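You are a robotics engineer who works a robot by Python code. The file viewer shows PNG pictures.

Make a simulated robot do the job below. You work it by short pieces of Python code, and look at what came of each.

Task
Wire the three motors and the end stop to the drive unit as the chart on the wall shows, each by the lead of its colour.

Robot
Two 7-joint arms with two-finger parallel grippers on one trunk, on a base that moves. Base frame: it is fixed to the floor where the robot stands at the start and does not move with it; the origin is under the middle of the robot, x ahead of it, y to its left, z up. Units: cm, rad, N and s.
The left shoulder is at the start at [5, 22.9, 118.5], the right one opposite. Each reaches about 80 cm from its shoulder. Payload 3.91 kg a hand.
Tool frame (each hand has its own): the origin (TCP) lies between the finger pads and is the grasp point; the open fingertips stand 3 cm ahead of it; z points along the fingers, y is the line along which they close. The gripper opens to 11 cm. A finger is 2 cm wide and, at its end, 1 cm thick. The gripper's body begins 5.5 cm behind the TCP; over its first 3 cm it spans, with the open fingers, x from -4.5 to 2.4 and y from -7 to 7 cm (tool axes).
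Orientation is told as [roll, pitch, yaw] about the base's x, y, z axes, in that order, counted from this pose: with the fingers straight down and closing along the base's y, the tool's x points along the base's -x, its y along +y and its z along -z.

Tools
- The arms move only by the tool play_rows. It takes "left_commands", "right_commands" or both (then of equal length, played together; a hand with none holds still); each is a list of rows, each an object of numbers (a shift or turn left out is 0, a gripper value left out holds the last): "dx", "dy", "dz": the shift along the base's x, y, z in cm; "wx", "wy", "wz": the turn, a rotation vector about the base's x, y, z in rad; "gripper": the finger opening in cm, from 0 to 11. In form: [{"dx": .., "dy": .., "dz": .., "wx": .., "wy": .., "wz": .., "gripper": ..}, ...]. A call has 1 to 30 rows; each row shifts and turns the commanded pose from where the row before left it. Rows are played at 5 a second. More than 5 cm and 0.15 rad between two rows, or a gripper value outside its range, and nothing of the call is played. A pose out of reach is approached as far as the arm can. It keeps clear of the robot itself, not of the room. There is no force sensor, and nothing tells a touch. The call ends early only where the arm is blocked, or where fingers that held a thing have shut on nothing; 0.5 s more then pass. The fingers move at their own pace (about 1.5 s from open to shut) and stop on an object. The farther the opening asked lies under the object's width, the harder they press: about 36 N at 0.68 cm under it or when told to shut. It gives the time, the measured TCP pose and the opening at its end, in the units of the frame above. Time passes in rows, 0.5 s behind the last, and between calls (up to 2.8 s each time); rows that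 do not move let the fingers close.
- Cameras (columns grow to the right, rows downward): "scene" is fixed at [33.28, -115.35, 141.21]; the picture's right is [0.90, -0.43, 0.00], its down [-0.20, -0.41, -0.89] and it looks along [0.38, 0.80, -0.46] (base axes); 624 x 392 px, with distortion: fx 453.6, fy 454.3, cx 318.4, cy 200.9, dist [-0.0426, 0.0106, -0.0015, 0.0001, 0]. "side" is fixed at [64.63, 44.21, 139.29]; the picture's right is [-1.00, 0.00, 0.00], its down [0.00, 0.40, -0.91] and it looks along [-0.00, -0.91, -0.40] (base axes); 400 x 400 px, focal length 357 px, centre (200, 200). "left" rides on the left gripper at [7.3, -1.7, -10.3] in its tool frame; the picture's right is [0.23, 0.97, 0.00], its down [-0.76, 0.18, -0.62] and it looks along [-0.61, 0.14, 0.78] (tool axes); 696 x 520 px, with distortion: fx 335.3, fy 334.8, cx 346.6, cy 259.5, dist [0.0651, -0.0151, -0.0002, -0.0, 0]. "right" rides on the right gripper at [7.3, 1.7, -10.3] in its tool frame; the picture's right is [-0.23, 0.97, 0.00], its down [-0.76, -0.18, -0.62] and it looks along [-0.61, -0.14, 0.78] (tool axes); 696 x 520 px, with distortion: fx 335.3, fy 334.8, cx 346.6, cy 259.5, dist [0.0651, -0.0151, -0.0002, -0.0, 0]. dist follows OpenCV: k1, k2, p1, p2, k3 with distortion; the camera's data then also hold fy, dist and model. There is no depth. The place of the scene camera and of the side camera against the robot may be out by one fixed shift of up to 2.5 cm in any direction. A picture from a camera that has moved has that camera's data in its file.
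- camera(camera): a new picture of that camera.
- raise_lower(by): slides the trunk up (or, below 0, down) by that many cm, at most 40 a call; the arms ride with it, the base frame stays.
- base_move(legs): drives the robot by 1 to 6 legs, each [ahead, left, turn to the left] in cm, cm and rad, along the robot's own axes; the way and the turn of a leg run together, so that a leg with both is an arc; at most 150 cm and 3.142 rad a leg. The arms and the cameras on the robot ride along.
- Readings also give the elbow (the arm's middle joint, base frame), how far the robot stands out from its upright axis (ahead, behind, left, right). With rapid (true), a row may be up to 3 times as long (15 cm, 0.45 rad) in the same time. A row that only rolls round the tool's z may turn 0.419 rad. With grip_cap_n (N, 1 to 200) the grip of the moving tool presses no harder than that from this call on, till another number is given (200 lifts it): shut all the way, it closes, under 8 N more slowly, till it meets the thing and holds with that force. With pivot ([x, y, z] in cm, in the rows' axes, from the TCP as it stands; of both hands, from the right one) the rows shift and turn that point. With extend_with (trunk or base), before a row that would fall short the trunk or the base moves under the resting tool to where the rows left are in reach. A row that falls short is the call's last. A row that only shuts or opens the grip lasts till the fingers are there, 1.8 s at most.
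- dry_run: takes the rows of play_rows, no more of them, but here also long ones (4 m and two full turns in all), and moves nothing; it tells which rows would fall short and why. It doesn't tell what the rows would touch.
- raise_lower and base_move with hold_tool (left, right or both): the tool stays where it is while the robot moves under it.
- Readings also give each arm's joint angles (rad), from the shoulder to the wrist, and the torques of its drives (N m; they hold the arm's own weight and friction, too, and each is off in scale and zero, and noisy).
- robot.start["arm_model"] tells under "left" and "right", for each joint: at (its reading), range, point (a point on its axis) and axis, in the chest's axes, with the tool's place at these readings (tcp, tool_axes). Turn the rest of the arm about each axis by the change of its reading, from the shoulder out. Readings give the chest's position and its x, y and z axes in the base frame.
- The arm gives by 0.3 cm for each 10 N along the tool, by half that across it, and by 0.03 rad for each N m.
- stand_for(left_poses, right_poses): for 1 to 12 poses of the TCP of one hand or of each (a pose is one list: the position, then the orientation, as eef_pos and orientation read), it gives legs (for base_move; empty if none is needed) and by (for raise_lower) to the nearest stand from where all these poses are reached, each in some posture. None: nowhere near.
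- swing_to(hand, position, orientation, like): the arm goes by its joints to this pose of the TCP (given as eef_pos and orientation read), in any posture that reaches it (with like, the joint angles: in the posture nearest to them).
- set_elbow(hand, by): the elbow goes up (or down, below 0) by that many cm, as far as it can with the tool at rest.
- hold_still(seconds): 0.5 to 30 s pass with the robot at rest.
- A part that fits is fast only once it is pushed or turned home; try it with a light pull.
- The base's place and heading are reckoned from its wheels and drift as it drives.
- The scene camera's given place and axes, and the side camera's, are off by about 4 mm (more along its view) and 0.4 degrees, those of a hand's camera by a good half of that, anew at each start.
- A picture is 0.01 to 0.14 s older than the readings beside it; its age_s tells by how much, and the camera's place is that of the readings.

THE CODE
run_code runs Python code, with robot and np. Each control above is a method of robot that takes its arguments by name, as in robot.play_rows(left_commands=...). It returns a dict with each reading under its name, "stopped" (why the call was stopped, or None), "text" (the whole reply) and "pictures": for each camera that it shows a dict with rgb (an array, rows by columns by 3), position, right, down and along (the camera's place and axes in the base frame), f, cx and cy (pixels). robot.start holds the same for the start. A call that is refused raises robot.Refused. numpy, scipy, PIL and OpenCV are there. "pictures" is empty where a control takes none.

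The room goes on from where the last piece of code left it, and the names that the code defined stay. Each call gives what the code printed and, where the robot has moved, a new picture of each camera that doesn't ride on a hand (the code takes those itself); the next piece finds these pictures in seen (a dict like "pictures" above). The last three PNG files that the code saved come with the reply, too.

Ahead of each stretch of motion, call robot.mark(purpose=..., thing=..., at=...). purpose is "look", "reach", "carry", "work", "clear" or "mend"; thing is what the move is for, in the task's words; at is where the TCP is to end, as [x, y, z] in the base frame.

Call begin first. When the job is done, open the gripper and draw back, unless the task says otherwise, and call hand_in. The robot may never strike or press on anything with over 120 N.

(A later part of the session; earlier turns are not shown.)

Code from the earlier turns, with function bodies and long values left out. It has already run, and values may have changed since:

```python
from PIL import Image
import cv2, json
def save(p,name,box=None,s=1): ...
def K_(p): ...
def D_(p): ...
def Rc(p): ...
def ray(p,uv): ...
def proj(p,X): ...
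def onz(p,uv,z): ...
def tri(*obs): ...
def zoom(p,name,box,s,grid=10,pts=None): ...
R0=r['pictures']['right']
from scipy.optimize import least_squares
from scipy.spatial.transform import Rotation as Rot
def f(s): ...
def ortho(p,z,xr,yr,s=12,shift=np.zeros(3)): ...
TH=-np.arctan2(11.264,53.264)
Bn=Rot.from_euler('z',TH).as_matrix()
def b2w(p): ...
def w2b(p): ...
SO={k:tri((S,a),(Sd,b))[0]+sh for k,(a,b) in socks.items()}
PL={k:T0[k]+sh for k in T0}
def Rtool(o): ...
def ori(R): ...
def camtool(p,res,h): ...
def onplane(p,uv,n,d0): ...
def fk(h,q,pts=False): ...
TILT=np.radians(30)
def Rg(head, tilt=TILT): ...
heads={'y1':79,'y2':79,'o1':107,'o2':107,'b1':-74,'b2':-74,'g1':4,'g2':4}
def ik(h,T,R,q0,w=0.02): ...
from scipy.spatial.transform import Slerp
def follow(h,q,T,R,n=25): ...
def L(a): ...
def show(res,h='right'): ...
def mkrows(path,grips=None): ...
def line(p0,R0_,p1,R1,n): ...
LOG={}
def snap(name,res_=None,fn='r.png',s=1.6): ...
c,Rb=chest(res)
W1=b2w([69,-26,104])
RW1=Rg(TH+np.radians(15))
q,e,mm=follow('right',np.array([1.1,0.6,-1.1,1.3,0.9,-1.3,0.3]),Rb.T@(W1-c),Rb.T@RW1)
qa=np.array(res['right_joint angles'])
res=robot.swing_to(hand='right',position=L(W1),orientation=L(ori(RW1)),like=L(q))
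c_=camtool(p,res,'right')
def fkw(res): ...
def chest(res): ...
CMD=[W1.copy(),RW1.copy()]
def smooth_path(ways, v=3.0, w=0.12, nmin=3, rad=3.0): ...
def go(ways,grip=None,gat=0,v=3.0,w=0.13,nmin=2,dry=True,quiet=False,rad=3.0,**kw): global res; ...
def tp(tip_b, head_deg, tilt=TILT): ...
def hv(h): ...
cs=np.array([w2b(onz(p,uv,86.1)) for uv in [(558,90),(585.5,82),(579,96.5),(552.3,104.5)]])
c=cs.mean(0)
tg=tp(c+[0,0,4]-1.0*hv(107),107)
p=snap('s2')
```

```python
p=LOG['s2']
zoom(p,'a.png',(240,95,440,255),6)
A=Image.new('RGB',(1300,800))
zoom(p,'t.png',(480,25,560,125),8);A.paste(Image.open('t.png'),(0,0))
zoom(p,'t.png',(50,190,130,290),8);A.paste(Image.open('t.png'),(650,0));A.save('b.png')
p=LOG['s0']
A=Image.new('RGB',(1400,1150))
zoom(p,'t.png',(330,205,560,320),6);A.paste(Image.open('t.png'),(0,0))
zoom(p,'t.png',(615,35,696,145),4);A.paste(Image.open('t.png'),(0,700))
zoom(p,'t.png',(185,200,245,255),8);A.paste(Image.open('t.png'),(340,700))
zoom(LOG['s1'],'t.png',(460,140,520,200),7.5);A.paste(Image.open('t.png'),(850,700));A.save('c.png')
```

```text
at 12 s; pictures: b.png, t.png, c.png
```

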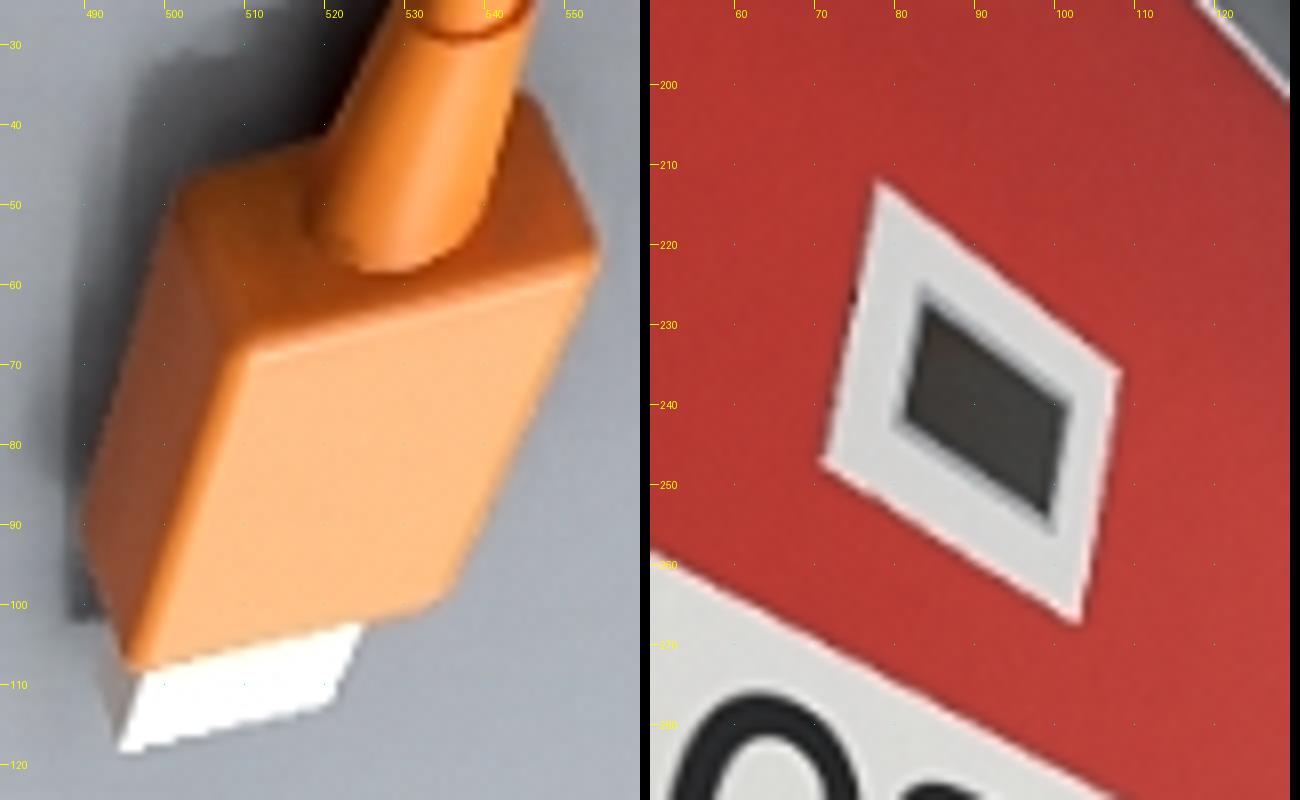

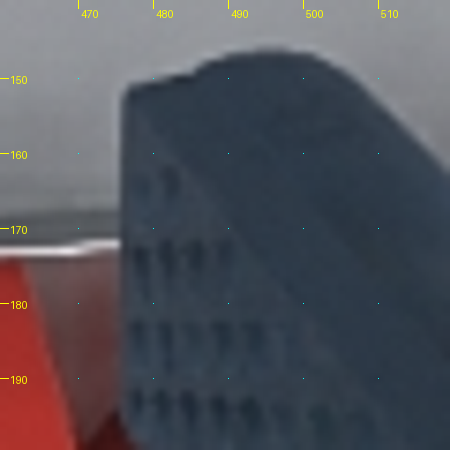

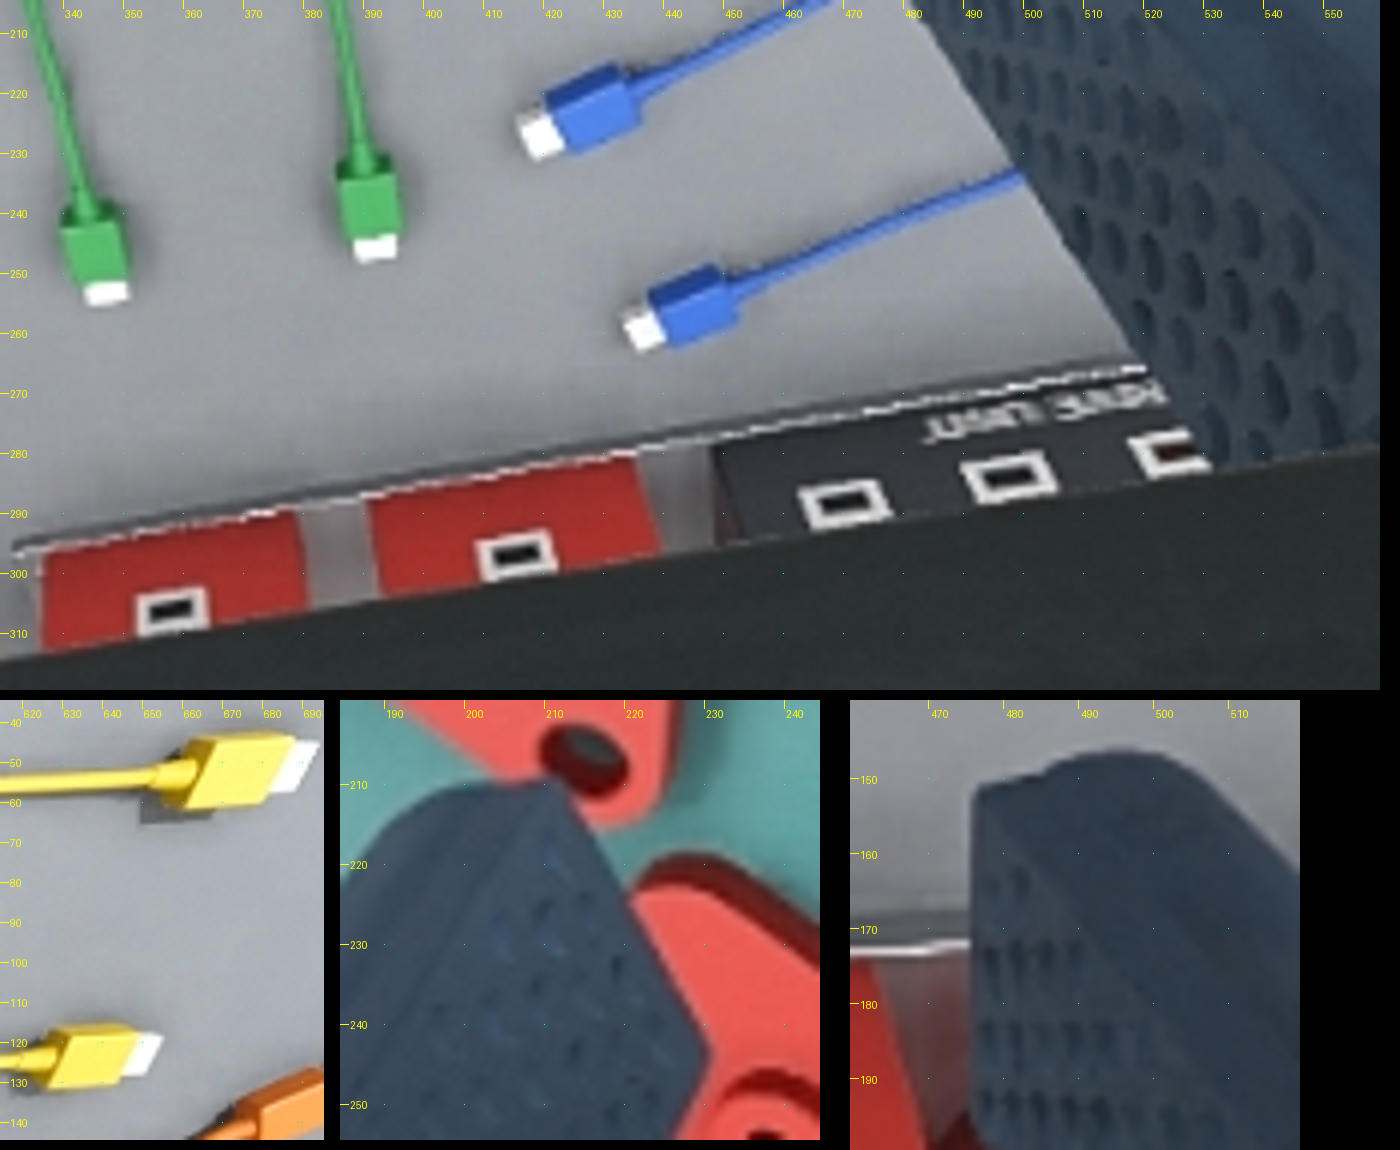

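View /workdir/runs/start0/a.png

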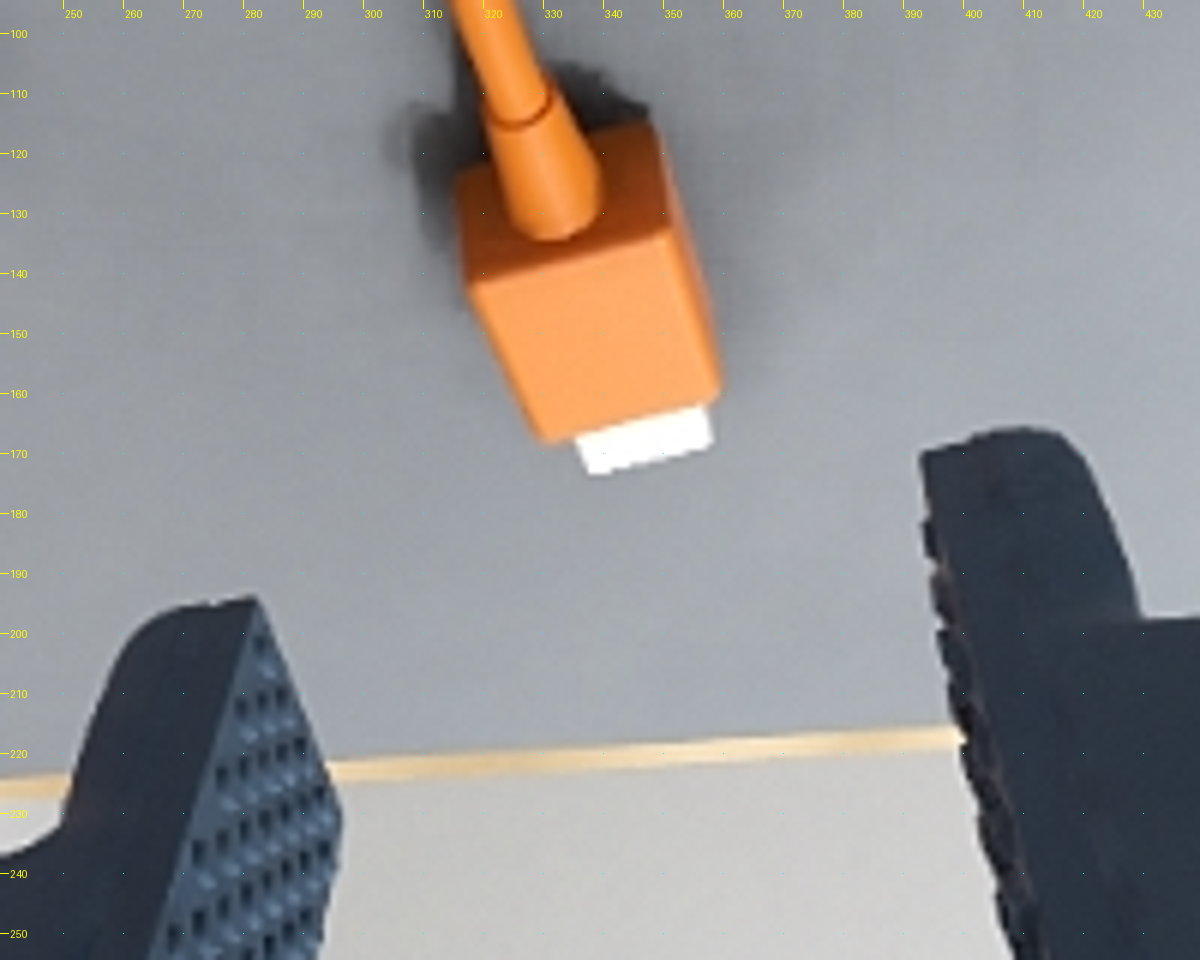

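```python
from scipy.ndimage import map_coordinates, gaussian_filter1d
Kc=K_(R0);Dc=D_(R0)
def pj(c):
    x=c[...,0]/c[...,2];y=c[...,1]/c[...,2];r2=x*x+y*y;k=1+Dc[0]*r2+Dc[1]*r2*r2
    xd=x*k+2*Dc[2]*x*y;yd=y*k+Dc[2]*(r2+2*y*y)
    return np.stack([Kc[0,0]*xd+Kc[0,2],Kc[1,1]*yd+Kc[1,2]],-1)
CT0=np.array([7.3,1.69,-10.33]);CR0=Rc({'right':[-0.2275,0.9738,0],'down':[-0.761,-0.178,-0.624],'along':[-0.6076,-0.142,0.7814]}).T # cam->tool
def view_pose(p):
    # mean of the three readings of the tool pose, in bench axes
    T1,R1=fkw(p['res']);R2=Rc(p).T@CR0.T
    R=Rot.from_matrix(np.array([p['R'],R1,R2])).mean().as_matrix()
    T=(p['tcp']+T1+p['position']-R@CT0)/3
    return Bn.T@T,Bn.T@R
def rod(v): return cv2.Rodrigues(np.array(v,float))[0]
PAR={'cam':(np.zeros(6),np.r_[[.25]*3,[.0045]*3]),'fing':(np.array([.98,3.0]),np.array([.05,.05])),'zt':(np.array([85.]),np.array([1.])),
 'dim':(np.array([2.2,1.7,1.0,.9,1.2,.5]),np.full(6,.5)),'rig':(np.array([90.6,-29.,0,89.5,4.5,16.5,27.2]),np.array([2,2,.02,1,.3,.5,.5])),'frm':(np.array([2.2,1.6]),np.array([.5,.5]))}
VAL={k:v[0].copy() for k,v in PAR.items()}
VP={}
def addview(n):
    VP[n]=view_pose(LOG[n]);PAR['v_'+n]=(np.zeros(6),np.r_[[.04]*3,[.001]*3]);VAL['v_'+n]=np.zeros(6)
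def addplug(n,u,v,h):
    PAR[n]=(np.array([u,v,np.radians(h)]),np.array([5,5,1.]));VAL[n]=PAR[n][0].copy()
for n in LOG: addview(n)
for k in PL: b=w2b(PL[k]);addplug(k,b[0]+.3,b[1]+.5,heads[k])
def toolpose(V,n):
    T,R=VP[n];d=V['v_'+n];return T+d[:3],rod(d[3:])@R
def camT(V): return CT0+V['cam'][:3],rod(V['cam'][3:])@CR0
def pjt(V,X):
    t,R=camT(V);return pj((np.array(X)-t)@R)
def pjw(V,n,X):
    T,R=toolpose(V,n);return pjt(V,(np.array(X)-T)@R)
def plugloc(V,code):
    Lb,Wb,Hb,Lt,Wt,Ht=V['dim'];a,b,c=code
    return np.array([Lb/2+Lt,b*Wt/2,c*Ht/2]) if a==2 else np.array([Lb/2,b*Wt/2,c*Ht/2]) if a==3 else np.array([a*Lb/2,b*Wb/2,c*Hb/2])
def plugpts(V,n,codes):
    u,v,h=V[n];return np.array([plugloc(V,c) for c in codes])@rod([0,0,h]).T+[u,v,V['zt'][0]+V['dim'][2]/2]
def sock(V,k):
    u,v,yaw,z,pt,a,b=V['rig'];o={'elbow':b,'endstop':a,'p1':1.5*pt,'p2':.5*pt,'p3':-.5*pt,'p4':-1.5*pt,'lift':-a,'shoulder':-b}[k]
    return np.array([u-o*np.sin(yaw),v+o*np.cos(yaw),z])
def frame(V,k,d=None):
    w,h=(V['frm'] if d is None else np.array(d))/2;yaw=V['rig'][2]
    return sock(V,k)+np.array([[0,-w,-h],[0,w,-h],[0,w,h],[0,-w,h]])@rod([0,0,yaw]).T
OBS={('s2','o2'):{(-1,-1,1):(317.3,141.5),(-1,1,1):(351.8,133),(1,-1,1):(329.5,168.5),(1,1,1):(360,160.7),(-1,-1,-1):(314.8,123),(-1,1,-1):(348.3,114.3),(2,-1,1):(337.5,173.4),(2,1,1):(358.5,168.2)},
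('s2','o1'):{(-1,-1,1):(508.5,67.5),(-1,1,1):(555,56),(1,-1,1):(495.5,109),(1,1,1):(534.5,99.8),(-1,-1,-1):(501.7,47.5),(-1,1,-1):(546,35.5),(1,-1,-1):(489,90),(2,-1,1):(494.3,118.4),(2,1,1):(520.8,112.3),(2,-1,-1):(491.7,108.7)},
('s1','o2'):{(-1,1,1):(558,90),(1,1,1):(585.5,82),(1,-1,1):(579,96.5),(-1,-1,1):(552.3,104.5),(-1,1,-1):(554,80),(1,1,-1):(580.8,72),(2,1,1):(596.2,77.7),(2,-1,1):(591,88.7),(2,1,-1):(593.8,73.2)},
('s1','b1'):{(-1,-1,1):(102,77),(1,-1,1):(76,84.3),(1,1,1):(98,103),(-1,1,1):(122.3,95.3),(-1,-1,-1):(104,65.5),(1,-1,-1):(78.5,73.3),(2,-1,1):(68.5,88),(2,1,1):(84.5,100.8),(2,-1,-1):(69.8,82.3)},
('s1','b2'):{(-1,-1,1):(182.5,151),(1,-1,1):(161.3,156),(1,1,1):(174,166.8),(-1,1,1):(193.7,161.5),(-1,-1,-1):(182.8,142),(1,-1,-1):(162,147),(2,-1,1):(154.3,157.5),(2,1,1):(164,165.3)},
('s1','g1'):{(-1,1,1):(17,96.5),(1,1,1):(40,119),(1,-1,1):(16,119.5),(2,1,1):(45.7,125.3),(2,-1,1):(29.5,125.8)},
('s0','g2'):{(2,-1,1):(344,255.3),(2,1,1):(351,254.2),(-1,-1,1):(339.7,242),(-1,1,1):(349.3,240.3)},
('s0','g1'):{(2,-1,1):(389,248.3),(2,1,1):(395.7,247.2)},('s0','b1'):{(2,-1,1):(416,224.8),(2,1,1):(419.3,231.2)},('s0','b2'):{(2,-1,1):(433.3,258),(2,1,1):(436.5,263.2)},
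('s0','y1'):{(2,1,1):(694,44.5),(2,-1,1):(687.8,57),(-1,-1,1):(660.5,61.8),(-1,1,1):(669,43)},('s0','y2'):{(2,1,1):(655,118),(2,-1,1):(650.8,128),(-1,-1,1):(626,131.7),(-1,1,1):(631.5,117.5)}}
FOBS=[(11,1,-1,(211.7,208.8)),(11,-1,-1,(231.2,243.3)),(11,1,1,(476,151.2)),(11,-1,1,(475.6,196.5)),(4.5,1,-1,(282,193.7)),(4.5,-1,-1,(296.7,230.8)),(4.5,1,1,(392.6,169.8))]
EOBS={}
def find_edges(n,k,rng=3.0,off=None):
    g=LOG[n]['rgb'].astype(float).min(2);F=frame(VAL,k);out=[]
    off=np.zeros(2) if off is None else off
    C=pjw(VAL,n,F)+off;cen=C.mean(0)
    for e in range(4):
        A,B=C[e],C[(e+1)%4];ln=np.linalg.norm(B-A);nn=np.array([(B-A)[1],-(B-A)[0]])/ln
        if nn@((A+B)/2-cen)<0: nn=-nn
        for a in np.linspace(.15,.85,int(np.clip(ln/3,3,9))):
            q=pjw(VAL,n,F[e]+(F[(e+1)%4]-F[e])*a)+off;s=np.arange(-rng-2,rng+2.01,.1)
            if not(4<q[0]<691 and 4<q[1]<515): continue
            pr=map_coordinates(g,[q[1]+s*nn[1],q[0]+s*nn[0]],order=1);d=-gaussian_filter1d(pr,6,order=1)
            i=20+np.argmax(d[20:-20])
            if pr[i-12]-pr[i+12]>55 and pr[i-12]>125 and 20<i<len(s)-21: out.append((e,a,q+s[i]*nn))
    return out
def eres(V,n,k,E):
    F=frame(V,k);e=np.array([x[0] for x in E]);a=np.array([x[1] for x in E])[:,None];m=np.array([x[2] for x in E])
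    d=F[(e+1)%4]-F[e];AB=pjw(V,n,np.r_[F[e]+d*(a-.1),F[e]+d*(a+.1)]);A,B=AB[:len(e)],AB[len(e):];t=B-A;t/=np.linalg.norm(t,axis=1)[:,None]
    return (m-A)[:,0]*t[:,1]-(m-A)[:,1]*t[:,0]
def resid(V,parts=False):
    out={}
    for (n,k),o in OBS.items():
        wt=np.array([1/.5 if c[0]==2 else 1/.8 for c in o])[:,None]
        out[n,k]=((pjw(V,n,plugpts(V,k,list(o)))-np.array(list(o.values())))*wt).ravel()
    for (n,k),E in EOBS.items():
        if len(E): out[n,k]=eres(V,n,k,E)/.6
    out['f']=((pjt(V,[[a*V['fing'][0],b*op/2,V['fing'][1]] for op,a,b,_ in FOBS])-np.array([f[3] for f in FOBS]))/.6).ravel()
    return out if parts else np.concatenate(list(out.values()))
def solve(keys=None,verbose=True):
    keys=keys or list(PAR);sz=[len(VAL[k]) for k in keys];ix=np.r_[0,np.cumsum(sz)]
    mu=np.concatenate([PAR[k][0] for k in keys]);sg=np.concatenate([PAR[k][1] for k in keys])
    def un(z):
        V=dict(VAL);x=mu+z*sg
        for i,k in enumerate(keys):V[k]=x[ix[i]:ix[i+1]]
        return V
    def f(z):
        r_=resid(un(z));r_=np.sign(r_)*np.sqrt(2*2.25*(np.sqrt(1+r_**2/2.25)-1));return np.r_[r_,z]
    o=least_squares(f,(np.concatenate([VAL[k] for k in keys])-mu)/sg,method='lm',diff_step=None,max_nfev=12*(len(mu)+1));VAL.update(un(o.x))
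    sd=np.sqrt(np.diag(np.linalg.inv(o.jac.T@o.jac)))*sg
    if verbose:
        for i,k in enumerate(keys):
            if verbose is True or k in verbose: print(k,np.round(VAL[k],4).tolist(),'+-',sd[ix[i]:ix[i+1]])
        print({k:round(float(np.sqrt(np.mean(v**2))),2) for k,v in resid(VAL,True).items() if verbose is True or np.sqrt(np.mean(v**2))>1})
# first sockets by hand
EOBS['s2','elbow']=[(e,.5,(np.array(c1)+c2)/2) for e,(c1,c2) in enumerate([((78,212),(108.5,236)),((108.5,236),(103.2,267.7)),((103.2,267.7),(71,247.3)),((71,247.3),(78,212))])]
EOBS['s1','endstop']=[(0,.5,np.array([434,196])),(1,.5,np.array([444.5,201.3])),(2,.5,np.array([436.3,208])),(3,.5,np.array([425.8,202.5]))]
EOBS['s1','lift']=[(0,.5,np.array([130.7,214])),(1,.5,np.array([141.7,220.4])),(2,.5,np.array([129,227.8])),(3,.5,np.array([118,221.5]))]
solve(verbose=False)
for it in range(2):
    for n,ks in {'s0':['shoulder','lift','p4','p3'],'s1':['shoulder','lift','p4','p3','p2','p1','endstop'],'s2':['elbow']}.items():
        for k in ks: EOBS[n,k]=find_edges(n,k,2.0)
    solve(verbose=it==1)
print({k:len(v) for k,v in EOBS.items()})
```

```text
cam [-0.3949, 0.0345, 0.4643, -0.0036, -0.0037, -0.0064] +- [0.027 0.029 0.049 0.001 0.002 0.001]
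fing [0.9703, 2.887] +- [0.012 0.045]
zt [85.2326] +- [0.064]
dim [2.093, 1.638, 1.09, 0.9233, 1.1742, 0.5712] +- [0.021 0.017 0.022 0.019 0.016 0.027]
rig [90.8369, -28.7404, 0.0071, 89.7346, 4.5841, 16.465, 27.1477] +- [0.083 0.056 0.002 0.067 0.015 0.042 0.07 ]
frm [2.2252, 1.6421] +- [0.015 0.013]
v_s0 [0.0266, 0.006, 0.0054, -0.0002, -0.0007, 0.0002] +- [0.038 0.038 0.039 0.001 0.001 0.001]
v_s1 [-0.0675, 0.0537, -0.0041, 0.0, 0.0007, 0.0005] +- [0.036 0.033 0.032 0.001 0.001 0.001]
v_s2 [0.0407, -0.0598, -0.002, -0.0, 0.0001, -0.0001] +- [0.039 0.036 0.035 0.001 0.001 0.001]
y1 [60.7214, -12.3214, 1.3744] +- [0.069 0.09  0.02 ]
y2 [68.6339, -13.7621, 1.3989] +- [0.079 0.089 0.026]
o1 [72.1906, -6.835, 1.8547] +- [0.049 0.052 0.007]
o2 [79.4661, -3.1309, 1.9104] +- [0.04  0.062 0.008]
b1 [78.0638, -41.2202, -1.2677] +- [0.066 0.056 0.01 ]
b2 [85.7268, -38.8309, -1.2804] +- [0.081 0.06  0.017]
g1 [79.6647, -47.6939, -0.0052] +- [0.078 0.07  0.014]
g2 [79.3673, -55.6241, -0.0537] +- [0.109 0.092 0.037]
{('s2', 'o2'): 0.31, ('s2', 'o1'): 0.59, ('s1', 'o2'): 0.47, ('s1', 'b1'): 0.34, ('s1', 'b2'): 0.43, ('s1', 'g1'): 0.52, ('s0', 'g2'): 0.57, ('s0', 'g1'): 0.33, ('s0', 'b1'): 1.54, ('s0', 'b2'): 0.91, ('s0', 'y1'): 0.73, ('s0', 'y2'): 0.89, ('s2', 'elbow'): 0.18, ('s1', 'endstop'): 0.21, ('s1', 'lift'): 0.24, ('s0', 'shoulder'): 0.39, ('s0', 'lift'): 0.4, ('s0', 'p4'): 0.35, ('s0', 'p3'): 0.37, ('s1', 'shoulder'): 0.3, ('s1', 'p4'): 0.44, ('s1', 'p3'): 0.29, ('s1', 'p2'): 0.24, ('s1', 'p1'): 0.26, 'f': 1.72}
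{('s2', 'elbow'): 36, ('s1', 'endstop'): 20, ('s1', 'lift'): 22, ('s0', 'shoulder'): 12, ('s0', 'lift'): 14, ('s0', 'p4'): 14, ('s0', 'p3'): 14, ('s1', 'shoulder'): 18, ('s1', 'p4'): 21, ('s1', 'p3'): 20, ('s1', 'p2'): 20, ('s1', 'p1'): 20}
at 12 s; pictures: none, as the robot has not moved
```

```python
print(resid(VAL,True)['f'].reshape(-1,2)*.6)
PAR['fing']=(np.array([.98,3.0,0,0]),np.array([.05,.05,.1,.02]));VAL['fing']=np.r_[VAL['fing'],0,0]
def fpt(V,op,a,b): f=V['fing'];return [a*f[0]+f[3],b*(op/2+f[2]),f[1]]
def resid(V,parts=False):
    out={}
    for (n,k),o in OBS.items():
        wt=np.array([1/.5 if c[0]==2 else 1/.8 for c in o])[:,None]
        out[n,k]=((pjw(V,n,plugpts(V,k,list(o)))-np.array(list(o.values())))*wt).ravel()
    for (n,k),E in EOBS.items():
        if len(E): out[n,k]=eres(V,n,k,E)/.5
    out['f']=((pjt(V,[fpt(V,op,a,b) for op,a,b,_ in FOBS])-np.array([f[3] for f in FOBS]))/.6).ravel()
    return out if parts else np.concatenate(list(out.values()))
solve(verbose=['cam','fing','zt','dim','rig','frm','o2','v_s2'])
print(resid(VAL,True)['f'].reshape(-1,2)*.6)
sv=dict(VAL);pf=PAR['fing']
PAR['fing']=(pf[0],np.array([.5,1,.3,1]));solve(verbose=['cam','fing','zt','dim','rig','frm','o2','v_s2']);print(resid(VAL,True)['f'].reshape(-1,2)*.6)
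PAR['fing']=pf;VAL.update(sv)
```

```text
[[ 0.002 -0.745]
 [ 0.372  0.423]
 [-0.68   0.613]
 [-1.237 -0.302]
 [ 2.084 -0.476]
 [ 1.835  0.076]
 [-1.787  0.703]]
cam [-0.2589, 0.1334, 0.2823, -0.0009, -0.0032, -0.0025] +- [0.036 0.029 0.056 0.001 0.001 0.002]
fing [0.9849, 2.9829, 0.1412, 0.0031] +- [0.012 0.047 0.019 0.02 ]
zt [85.261] +- [0.066]
dim [2.1026, 1.6454, 1.0951, 0.9288, 1.1789, 0.5711] +- [0.021 0.017 0.022 0.019 0.016 0.027]
rig [90.7894, -28.9178, 0.0024, 89.7644, 4.6024, 16.5246, 27.2336] +- [0.079 0.06  0.002 0.068 0.014 0.04  0.066]
frm [2.2369, 1.6519] +- [0.013 0.011]
v_s2 [0.007, -0.005, 0.0065, 0.0001, 0.0003, -0.0] +- [0.039 0.037 0.034 0.001 0.001 0.001]
o2 [79.4533, -3.219, 1.9047] +- [0.04  0.062 0.008]
{('s0', 'b1'): 1.31}
[[-0.132 -0.364]
 [ 0.236  0.471]
 [-0.079  0.133]
 [-0.491 -0.954]
 [ 0.087  0.108]
 [ 0.044  0.305]
 [ 0.375  0.107]]
cam [-0.2409, 0.1365, 0.2402, -0.0006, -0.0032, -0.0019] +- [0.116 0.031 0.148 0.001 0.002 0.002]
fing [0.9804, 2.8893, 0.1261, 0.0503] +- [0.014 0.166 0.028 0.124]
zt [85.2758] +- [0.19]
dim [2.1045, 1.6469, 1.0961, 0.9297, 1.18, 0.5716] +- [0.021 0.017 0.022 0.019 0.016 0.027]
rig [90.7893, -28.9528, 0.0016, 89.7835, 4.6059, 16.536, 27.2496] +- [0.079 0.074 0.002 0.191 0.015 0.044 0.072]
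frm [2.2388, 1.6533] +- [0.014 0.011]
v_s2 [0.0006, 0.0022, 0.0065, 0.0002, 0.0003, 0.0] +- [0.039 0.038 0.034 0.001 0.001 0.001]
o2 [79.4611, -3.2312, 1.9039] +- [0.041 0.063 0.008]
{('s0', 'b1'): 1.28}
[[-0.277 -0.281]
 [ 0.108  0.512]
 [ 0.062  0.042]
 [-0.334 -1.056]
 [ 0.18   0.111]
 [ 0.143  0.279]
 [ 0.175  0.127]]
at 12 s; pictures: none, as the robot has not moved
```

```python
def grasp_tip(k,clear=0.13,back=0.1):
    u,v,h=VAL[k];h=np.degrees(h)
    return np.array([u,v,VAL['zt'][0]+clear+0.985*np.sin(TILT)])-back*hv(h),h
gt,h=grasp_tip('o2');print(gt,h)
robot.mark(purpose='reach',thing='orange lead',at=L(tp(gt,h)[0]))
go([tp(gt,h)],grip=3.2,v=1.8)
p=snap('s3',fn=None);addview('s3')
allc=[(a,b,c) for a in(-1,1,2) for b in(-1,1) for c in(-1,1)]
zoom(p,'a.png',(260,140,440,290),7,pts=pjw(VAL,'s3',plugpts(VAL,'o2',allc)))
T,R=VP['s3'];print('tip centre',T+3*R[:,2])
```

```text
[79.486 -3.313 85.884] 109.13219382360734
stopped None t 13.1 pos(b) [80.063 -4.789 88.41 ] ori [0.004, -0.526, 1.695] open 3.26
  q [1.168, 0.042, -1.091, 0.698, 1.485, -1.426, -1.386] tq [15.26, -0.84, 3.78, 3.09, 0.6, 0.04, -0.05] chest [21.49, -10.82, 118.47]
  rows 5 err(b) [ 0.085 -0.058 -0.072] fk err [ 0.149 -0.126 -0.002] rot [0.001 0.004 0.001]
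tip centre [79.588 -3.405 85.879]
at 13 s; pictures: scene, side, a.png
```

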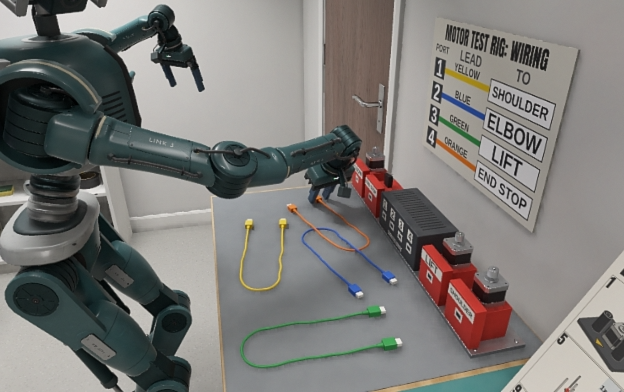

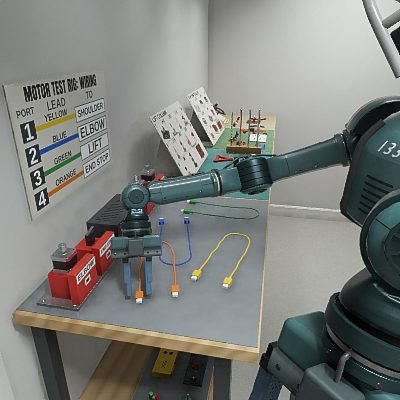

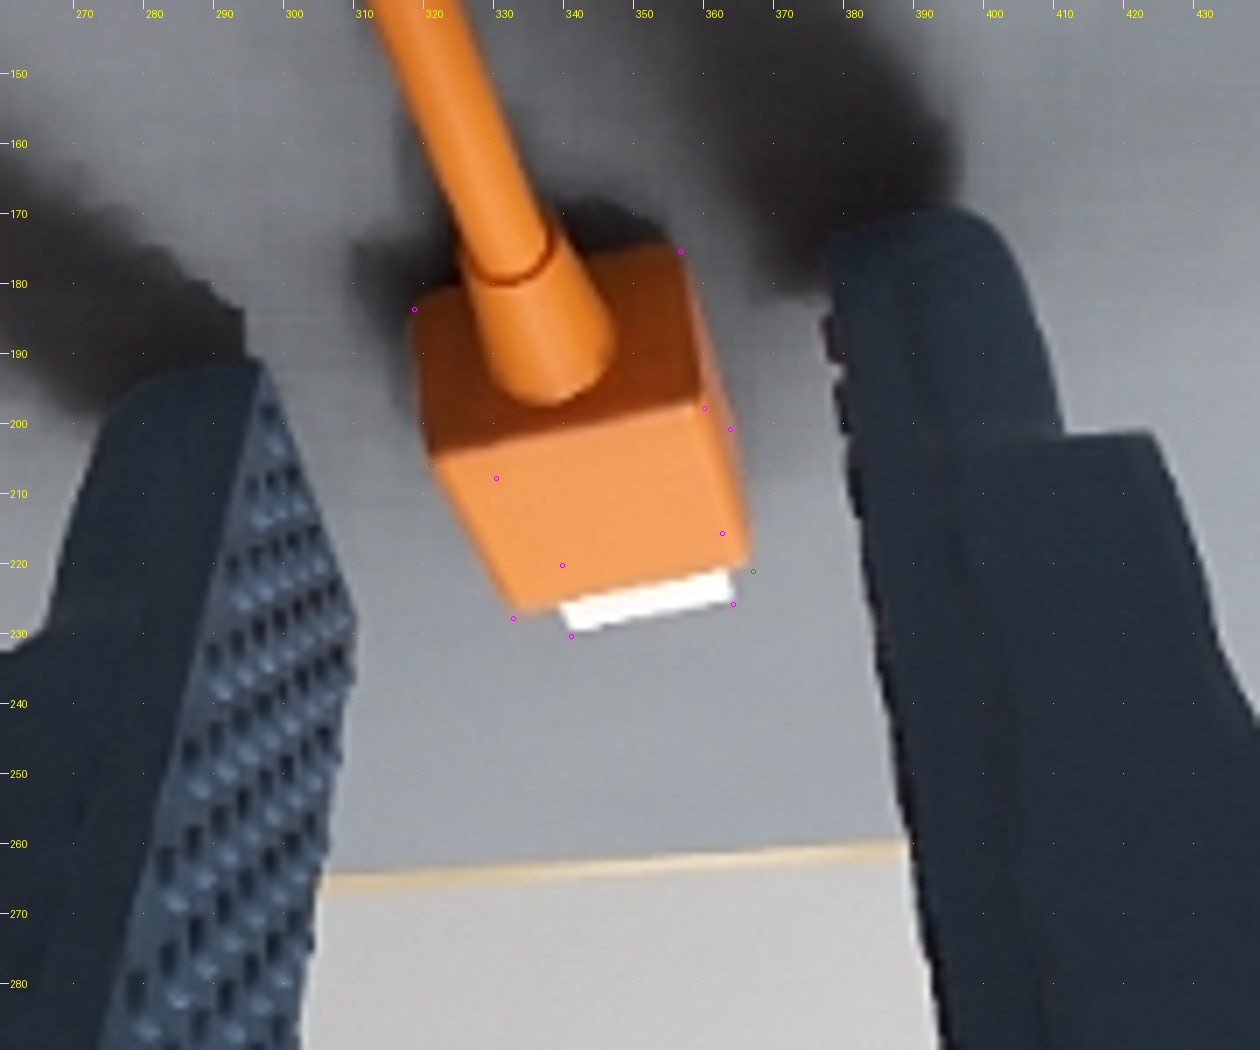

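```python
OBS['s3','o2']={(-1,-1,1):(320.6,205),(-1,1,1):(360,196.7),(1,-1,1):(332.7,227.6),(1,1,1):(367.2,220),(-1,-1,-1):(317.8,182.3),(-1,1,-1):(356.3,174),(2,-1,1):(341,229.9),(2,1,1):(364.5,225)}
FOBS+=[(3.2,1,-1,(297,190.6)),(3.2,-1,-1,(310.5,228))]
res=robot.play_rows(right_commands=[{'gripper':0}]);show(res)
p=snap('s4',fn='b.png');addview('s4')
zoom(p,'a.png',(260,140,440,290),7,pts=pjw(VAL,'s4',plugpts(VAL,'o2',allc)))
T,R=VP['s4'];print('tip centre',T+3*R[:,2])
```

```text
stopped None t 13.9 pos(b) [80.063 -4.789 88.44 ] ori [0.004, -0.526, 1.695] open 1.56
  q [1.168, 0.042, -1.091, 0.698, 1.485, -1.426, -1.386] tq [14.82, -1.22, 3.94, 2.83, 0.57, 0.1, -0.04] chest [21.48, -10.83, 118.47]
tip centre [79.585 -3.408 85.9  ]
at 14 s; pictures: scene, side, b.png, a.png
```

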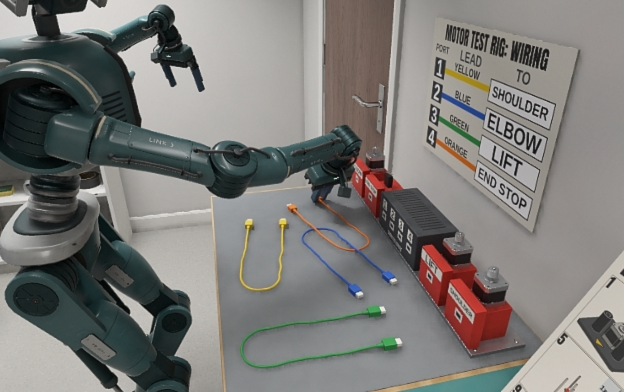

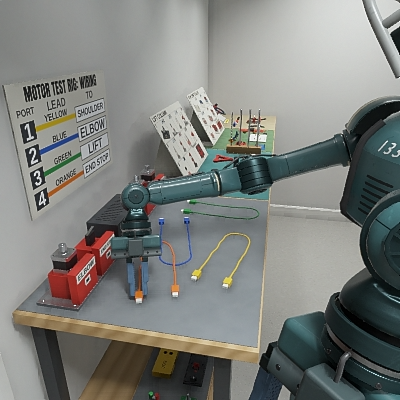

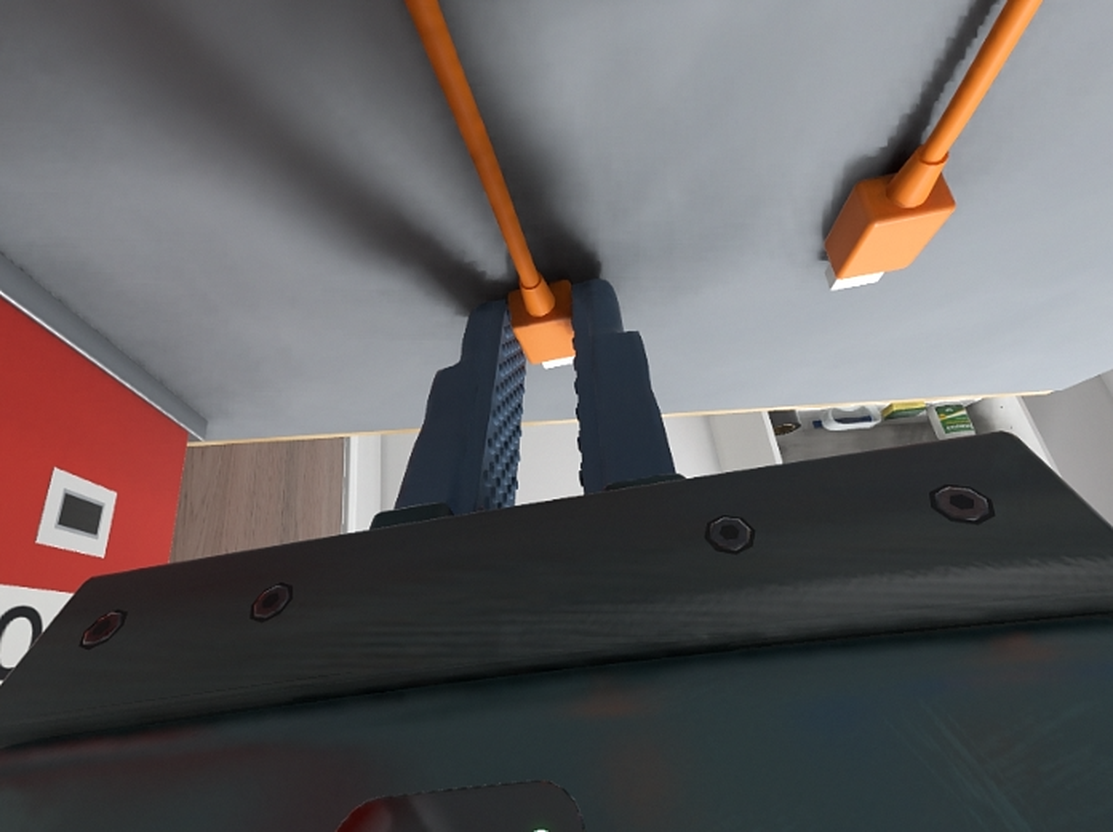

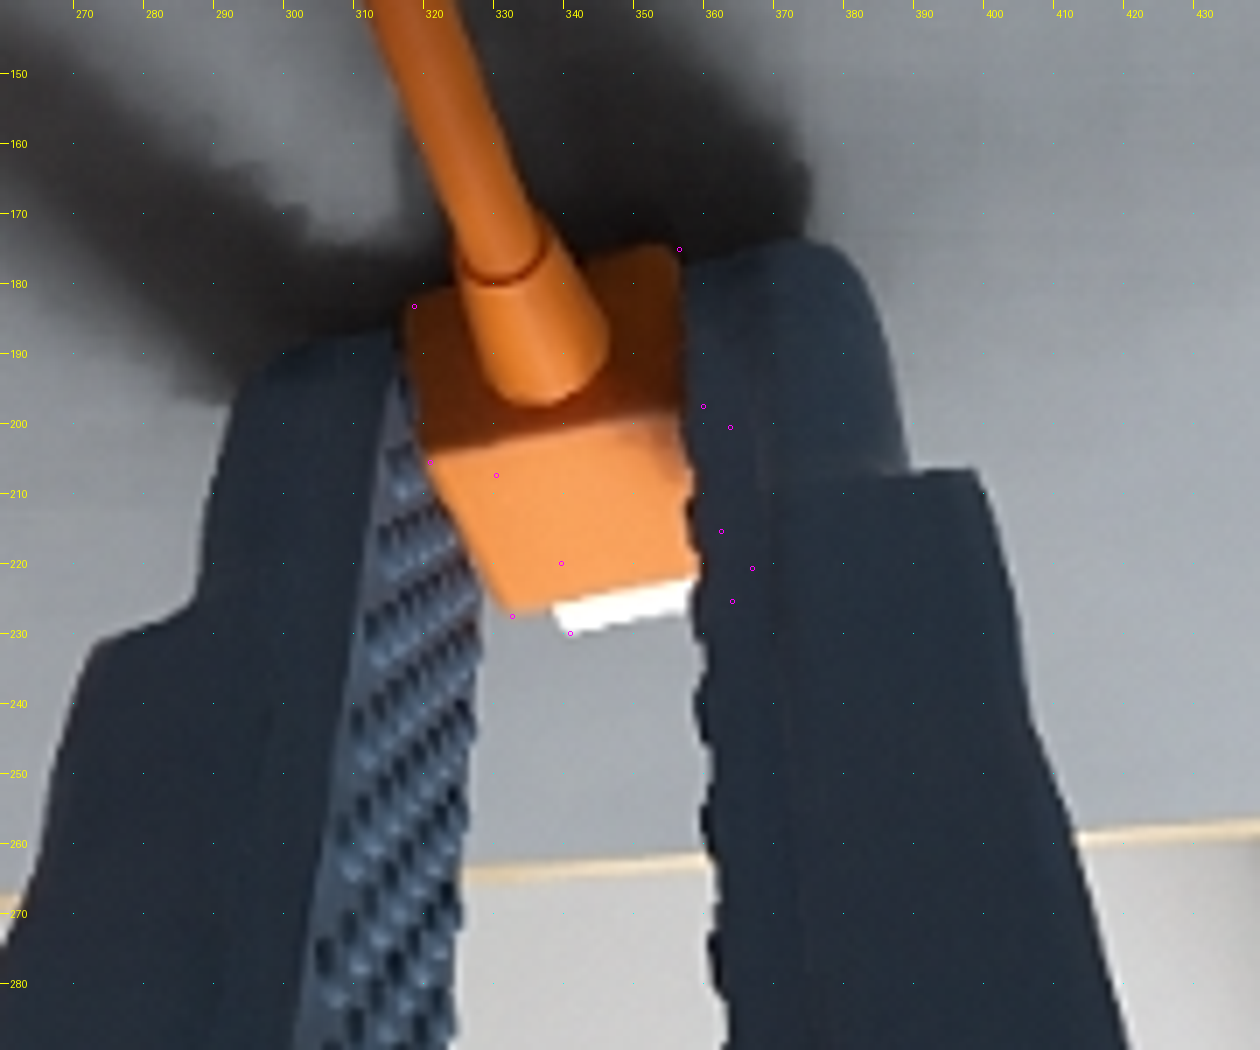

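```python
EOBS['s3','elbow']=find_edges('s3','elbow',3)
solve(verbose=['cam','fing','zt','dim','rig','frm','o2','v_s3'])
RPT=Rg(0).T   # plug axes -> tool axes, nominal
def inhand(k,n):
    T,R=toolpose(VAL,n);u,v,h=VAL[k];c=np.array([u,v,VAL['zt'][0]+VAL['dim'][2]/2])
    ct=R.T@(c-T);ax=R.T@hv(np.degrees(h));print('plug in tool',ct,'rel. to fingertips',RPT.T@(ct-[0,0,3]),'tilt',np.degrees(np.arctan2(ax[2],-ax[0])))
    ct[1]=0;return ct,np.arctan2(ax[2],-ax[0])
HELD=inhand('o2','s3')
def at_socket(k,gap,dv=0,dz=0):
    # tool pose with the plug's nose gap cm before the face
    ct,tl=HELD;yaw=VAL['rig'][2];R=Rg(TH+yaw,tl)
    c=sock(VAL,k)-hv(np.degrees(yaw))*(gap+VAL['dim'][0]/2+VAL['dim'][3])+[0,dv,dz]
    return (b2w(c)-R@ct,R)
tg=at_socket('endstop',2.5)
robot.mark(purpose='carry',thing='orange lead to the end stop',at=L(tg[0]))
go([tp(gt+[0.3,-0.8,3.5],h-8),tg],v=2.5,w=0.13)
p=snap('s5',fn='b.png');addview('s5')
def heldpts(codes):
    ct,tl=HELD;return ct+np.array([plugloc(VAL,c) for c in codes])@Rg(0,tl)
zoom(p,'a.png',(280,160,410,290),9,pts=np.r_[pjt(VAL,heldpts(allc)),pjw(VAL,'s5',frame(VAL,'endstop'))])
```

```text
cam [-0.2768, 0.1295, 0.2933, -0.0009, -0.0028, -0.0023] +- [0.034 0.027 0.053 0.001 0.001 0.001]
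fing [0.9804, 2.98, 0.1323, 0.0036] +- [0.011 0.047 0.016 0.02 ]
zt [85.2436] +- [0.058]
dim [2.1043, 1.6491, 1.1, 0.9293, 1.181, 0.576] +- [0.02  0.015 0.019 0.019 0.014 0.026]
rig [90.8271, -28.9182, 0.0025, 89.7255, 4.6062, 16.5378, 27.2604] +- [0.069 0.057 0.002 0.057 0.013 0.034 0.056]
frm [2.2415, 1.6462] +- [0.011 0.009]
o2 [79.4589, -3.229, 1.9074] +- [0.029 0.055 0.006]
v_s3 [-0.0112, 0.0268, 0.0109, -0.0001, -0.0003, 0.0001] +- [0.029 0.029 0.028 0.001 0.001 0.001]
{('s0', 'b1'): 1.28}
plug in tool [-0.108  0.062  3.174] rel. to fingertips [ 0.18   0.062 -0.097] tilt 30.073920458521318
stopped None t 17.8 pos(b) [ 84.657 -12.495  92.49 ] ori [-0.003, -0.524, -0.203] open 1.56
  q [1.108, 0.258, -1.152, 1.316, 0.642, -1.396, 0.93] tq [14.26, -0.66, 5.67, 2.49, -0.42, 0.2, 0.01] chest [21.53, -10.84, 118.4]
  rows 18 err(b) [ 0.036 -0.099  0.072] fk err [ 0.143 -0.026 -0.02 ] rot [-0.003  0.001  0.001]
at 18 s; pictures: scene, side, b.png, a.png
```

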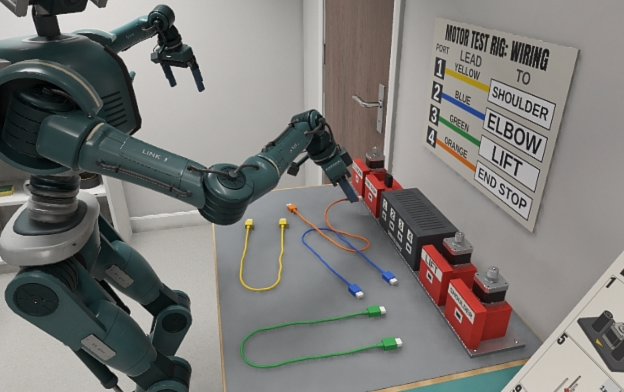

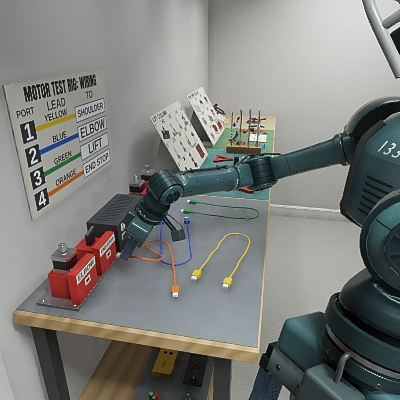

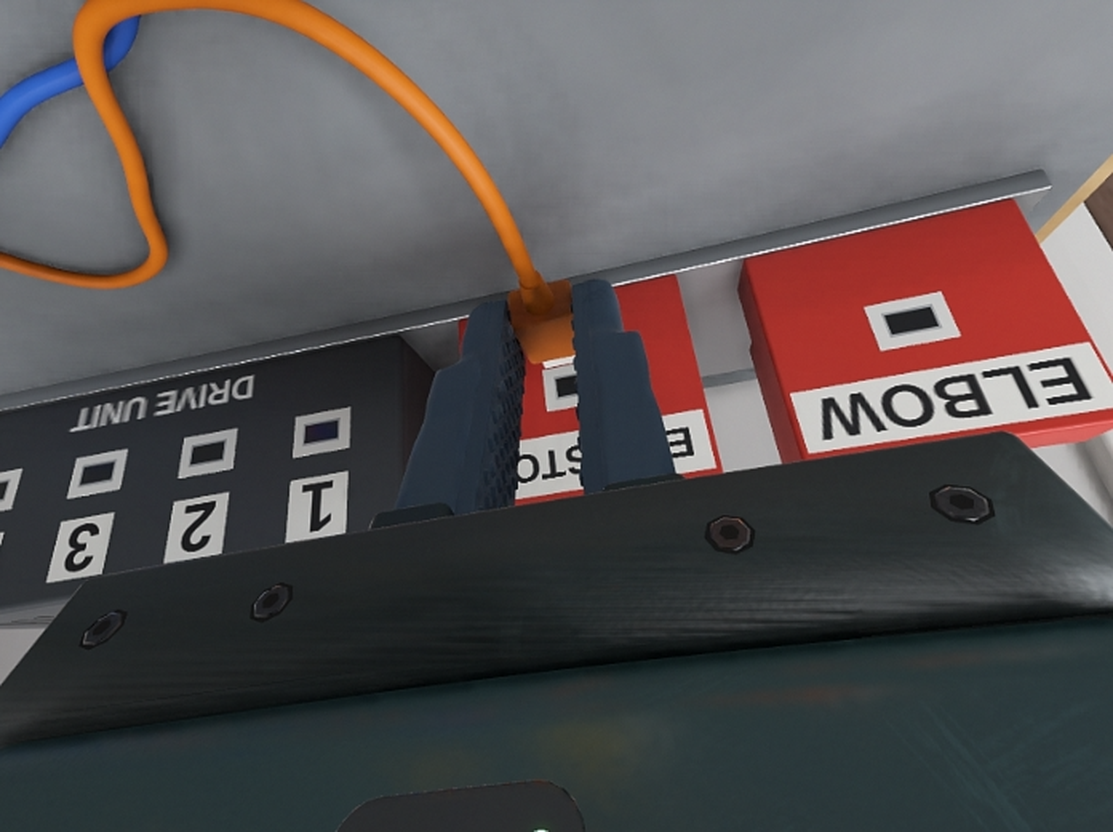

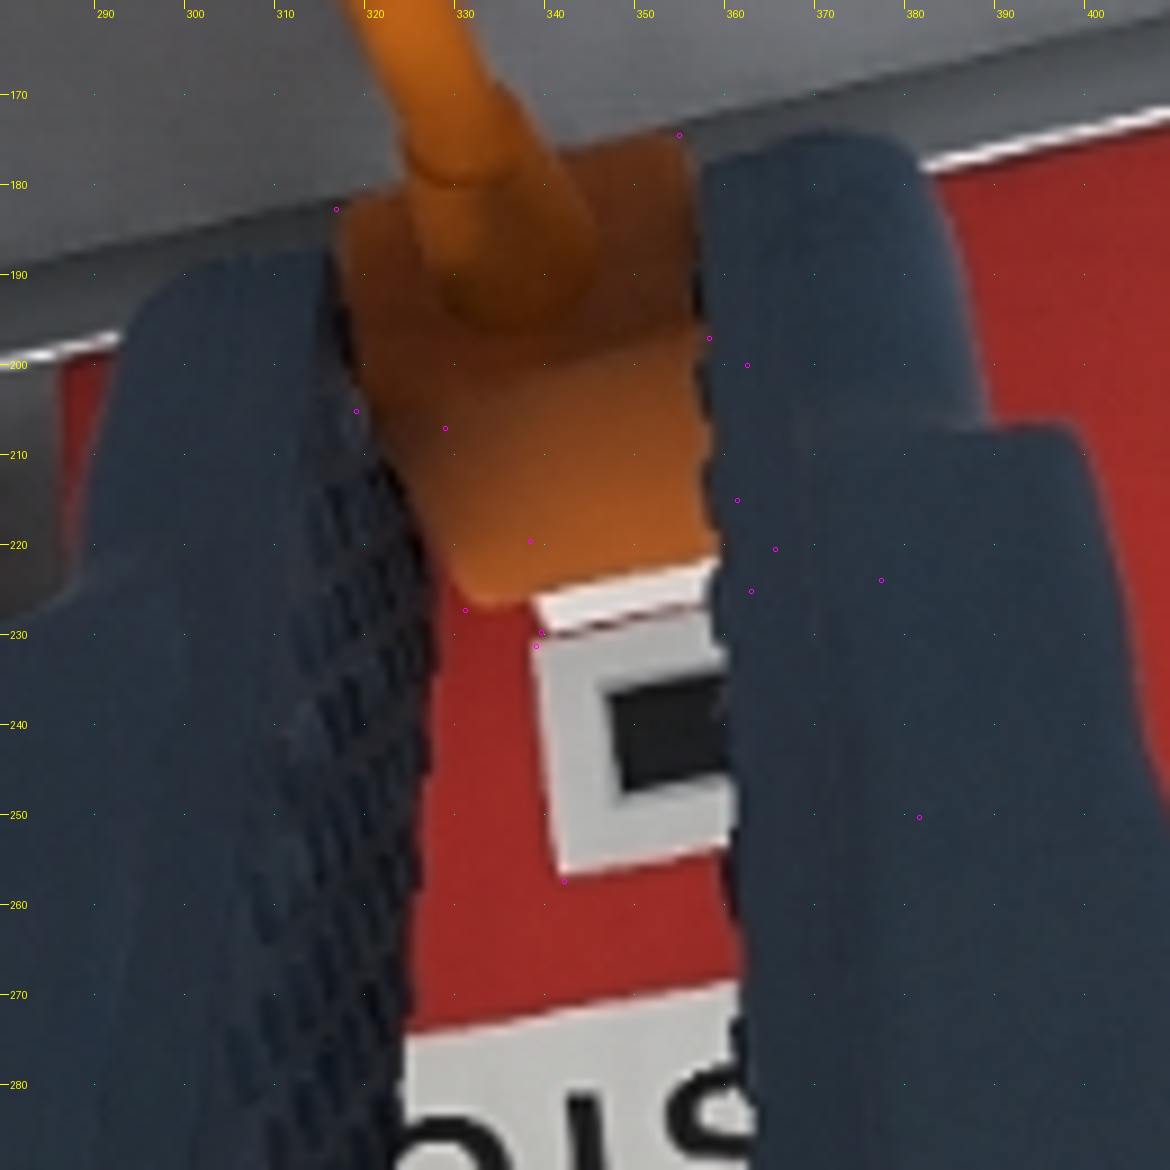

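```python
def visible_frames(n,k0=None):
    out=[]
    for k in SO:
        T,R=toolpose(VAL,n);t,Rcam=camT(VAL);c=((frame(VAL,k)-T)@R-t)@Rcam
        if (c[:,2]<3).any() or (np.abs(c[:,0]/c[:,2])>1.0).any(): continue
        C=pjw(VAL,n,frame(VAL,k))
        if (C[:,1]>357-(C[:,0]-70)*0.155-6).any() or (C[:,1]<6).any(): continue
        op=LOG[n]['open'];lo=pjt(VAL,[1,-op/2-1.7,-3])[0]-4;hi=pjt(VAL,[1,op/2+1.7,-3])[0]+4
        if k!=k0 and ((C[:,0]>lo)&(C[:,0]<hi)).any(): continue
        out.append(k)
    return out
def add_frames(n,k0=None,rng=3):
    for k in visible_frames(n,k0):
        E=find_edges(n,k,rng)
        if k==k0: E=[x for x in E if x[0] in(2,3) and x[2][0]<356]
        if len(E)>=4: EOBS[n,k]=E
    print({k:len(v) for (m,k),v in EOBS.items() if m==n})
def nose(n,k):
    T,R=toolpose(VAL,n);X=T+R@heldpts([(2,0,0)])[0];d=rod([0,0,-VAL['rig'][2]])@(X-sock(VAL,k))
    ax=R@(np.array([1,0,0])@Rg(0,HELD[1]));print('nose - socket',d,'axis',ax);return d
add_frames('s5','endstop');solve(verbose=False);add_frames('s5','endstop',1.5)
solve(verbose=['cam','fing','zt','dim','rig','frm','v_s5'])
HELD=inhand('o2','s3');HELD[0][1]=0.03
print(pjt(VAL,heldpts([(2,-1,1),(1,-1,1)])))
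d=nose('s5','endstop')
# hole size
def onface(n,uv):
    T,R=toolpose(VAL,n);t,Rcam=camT(VAL);x=cv2.undistortPoints(np.array([[uv]],float),Kc,Dc)[0,0];o=T+R@t;dd=R@Rcam@[x[0],x[1],1]
    nn=hv(np.degrees(VAL['rig'][2]));return o+dd*((sock(VAL,'p1')-o)@nn)/(dd@nn)
for uv in [(347,236.5),(348.6,247.7),(345.7,235.3),(347.7,249)]: print(onface('s5',uv)-sock(VAL,'endstop'))
zoom(LOG['s5'],'a.png',(530,170,610,230),12,pts=pjw(VAL,'s5',frame(VAL,'elbow',VAL['dim'][4:6])))
```

```text
{'elbow': 36, 'endstop': 11, 'p1': 34, 'p2': 34, 'p3': 33}
{'elbow': 36, 'endstop': 11, 'p1': 34, 'p2': 34, 'p3': 34}
cam [-0.3265, 0.1141, 0.3546, -0.0018, -0.0018, -0.0026] +- [0.028 0.021 0.044 0.001 0.001 0.001]
fing [0.9755, 2.9959, 0.1155, -0.0027] +- [0.01  0.047 0.014 0.019]
zt [85.2422] +- [0.052]
dim [2.0957, 1.644, 1.0967, 0.9258, 1.178, 0.574] +- [0.019 0.014 0.019 0.019 0.014 0.026]
rig [90.766, -28.888, 0.0034, 89.7123, 4.5956, 16.4992, 27.2187] +- [0.044 0.039 0.001 0.047 0.009 0.027 0.043]
frm [2.2321, 1.6389] +- [0.007 0.006]
v_s5 [0.0601, -0.0016, -0.0245, 0.0007, 0.0, -0.0002] +- [0.031 0.033 0.023 0.001 0.001 0.001]
{('s0', 'b1'): 1.35}
plug in tool [-0.113  0.067  3.191] rel. to fingertips [ 0.193  0.067 -0.109] tilt 30.072593916641672
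[[340.117 229.717]
 [331.703 227.19 ]]
nose - socket [-2.292 -0.049  0.023] axis [ 1.     0.002 -0.001]
[ 0.002 -0.666 -0.364]
[ 0.002 -0.656  0.337]
[ 0.002 -0.732 -0.453]
[ 0.002 -0.715  0.405]
at 18 s; pictures: a.png
```

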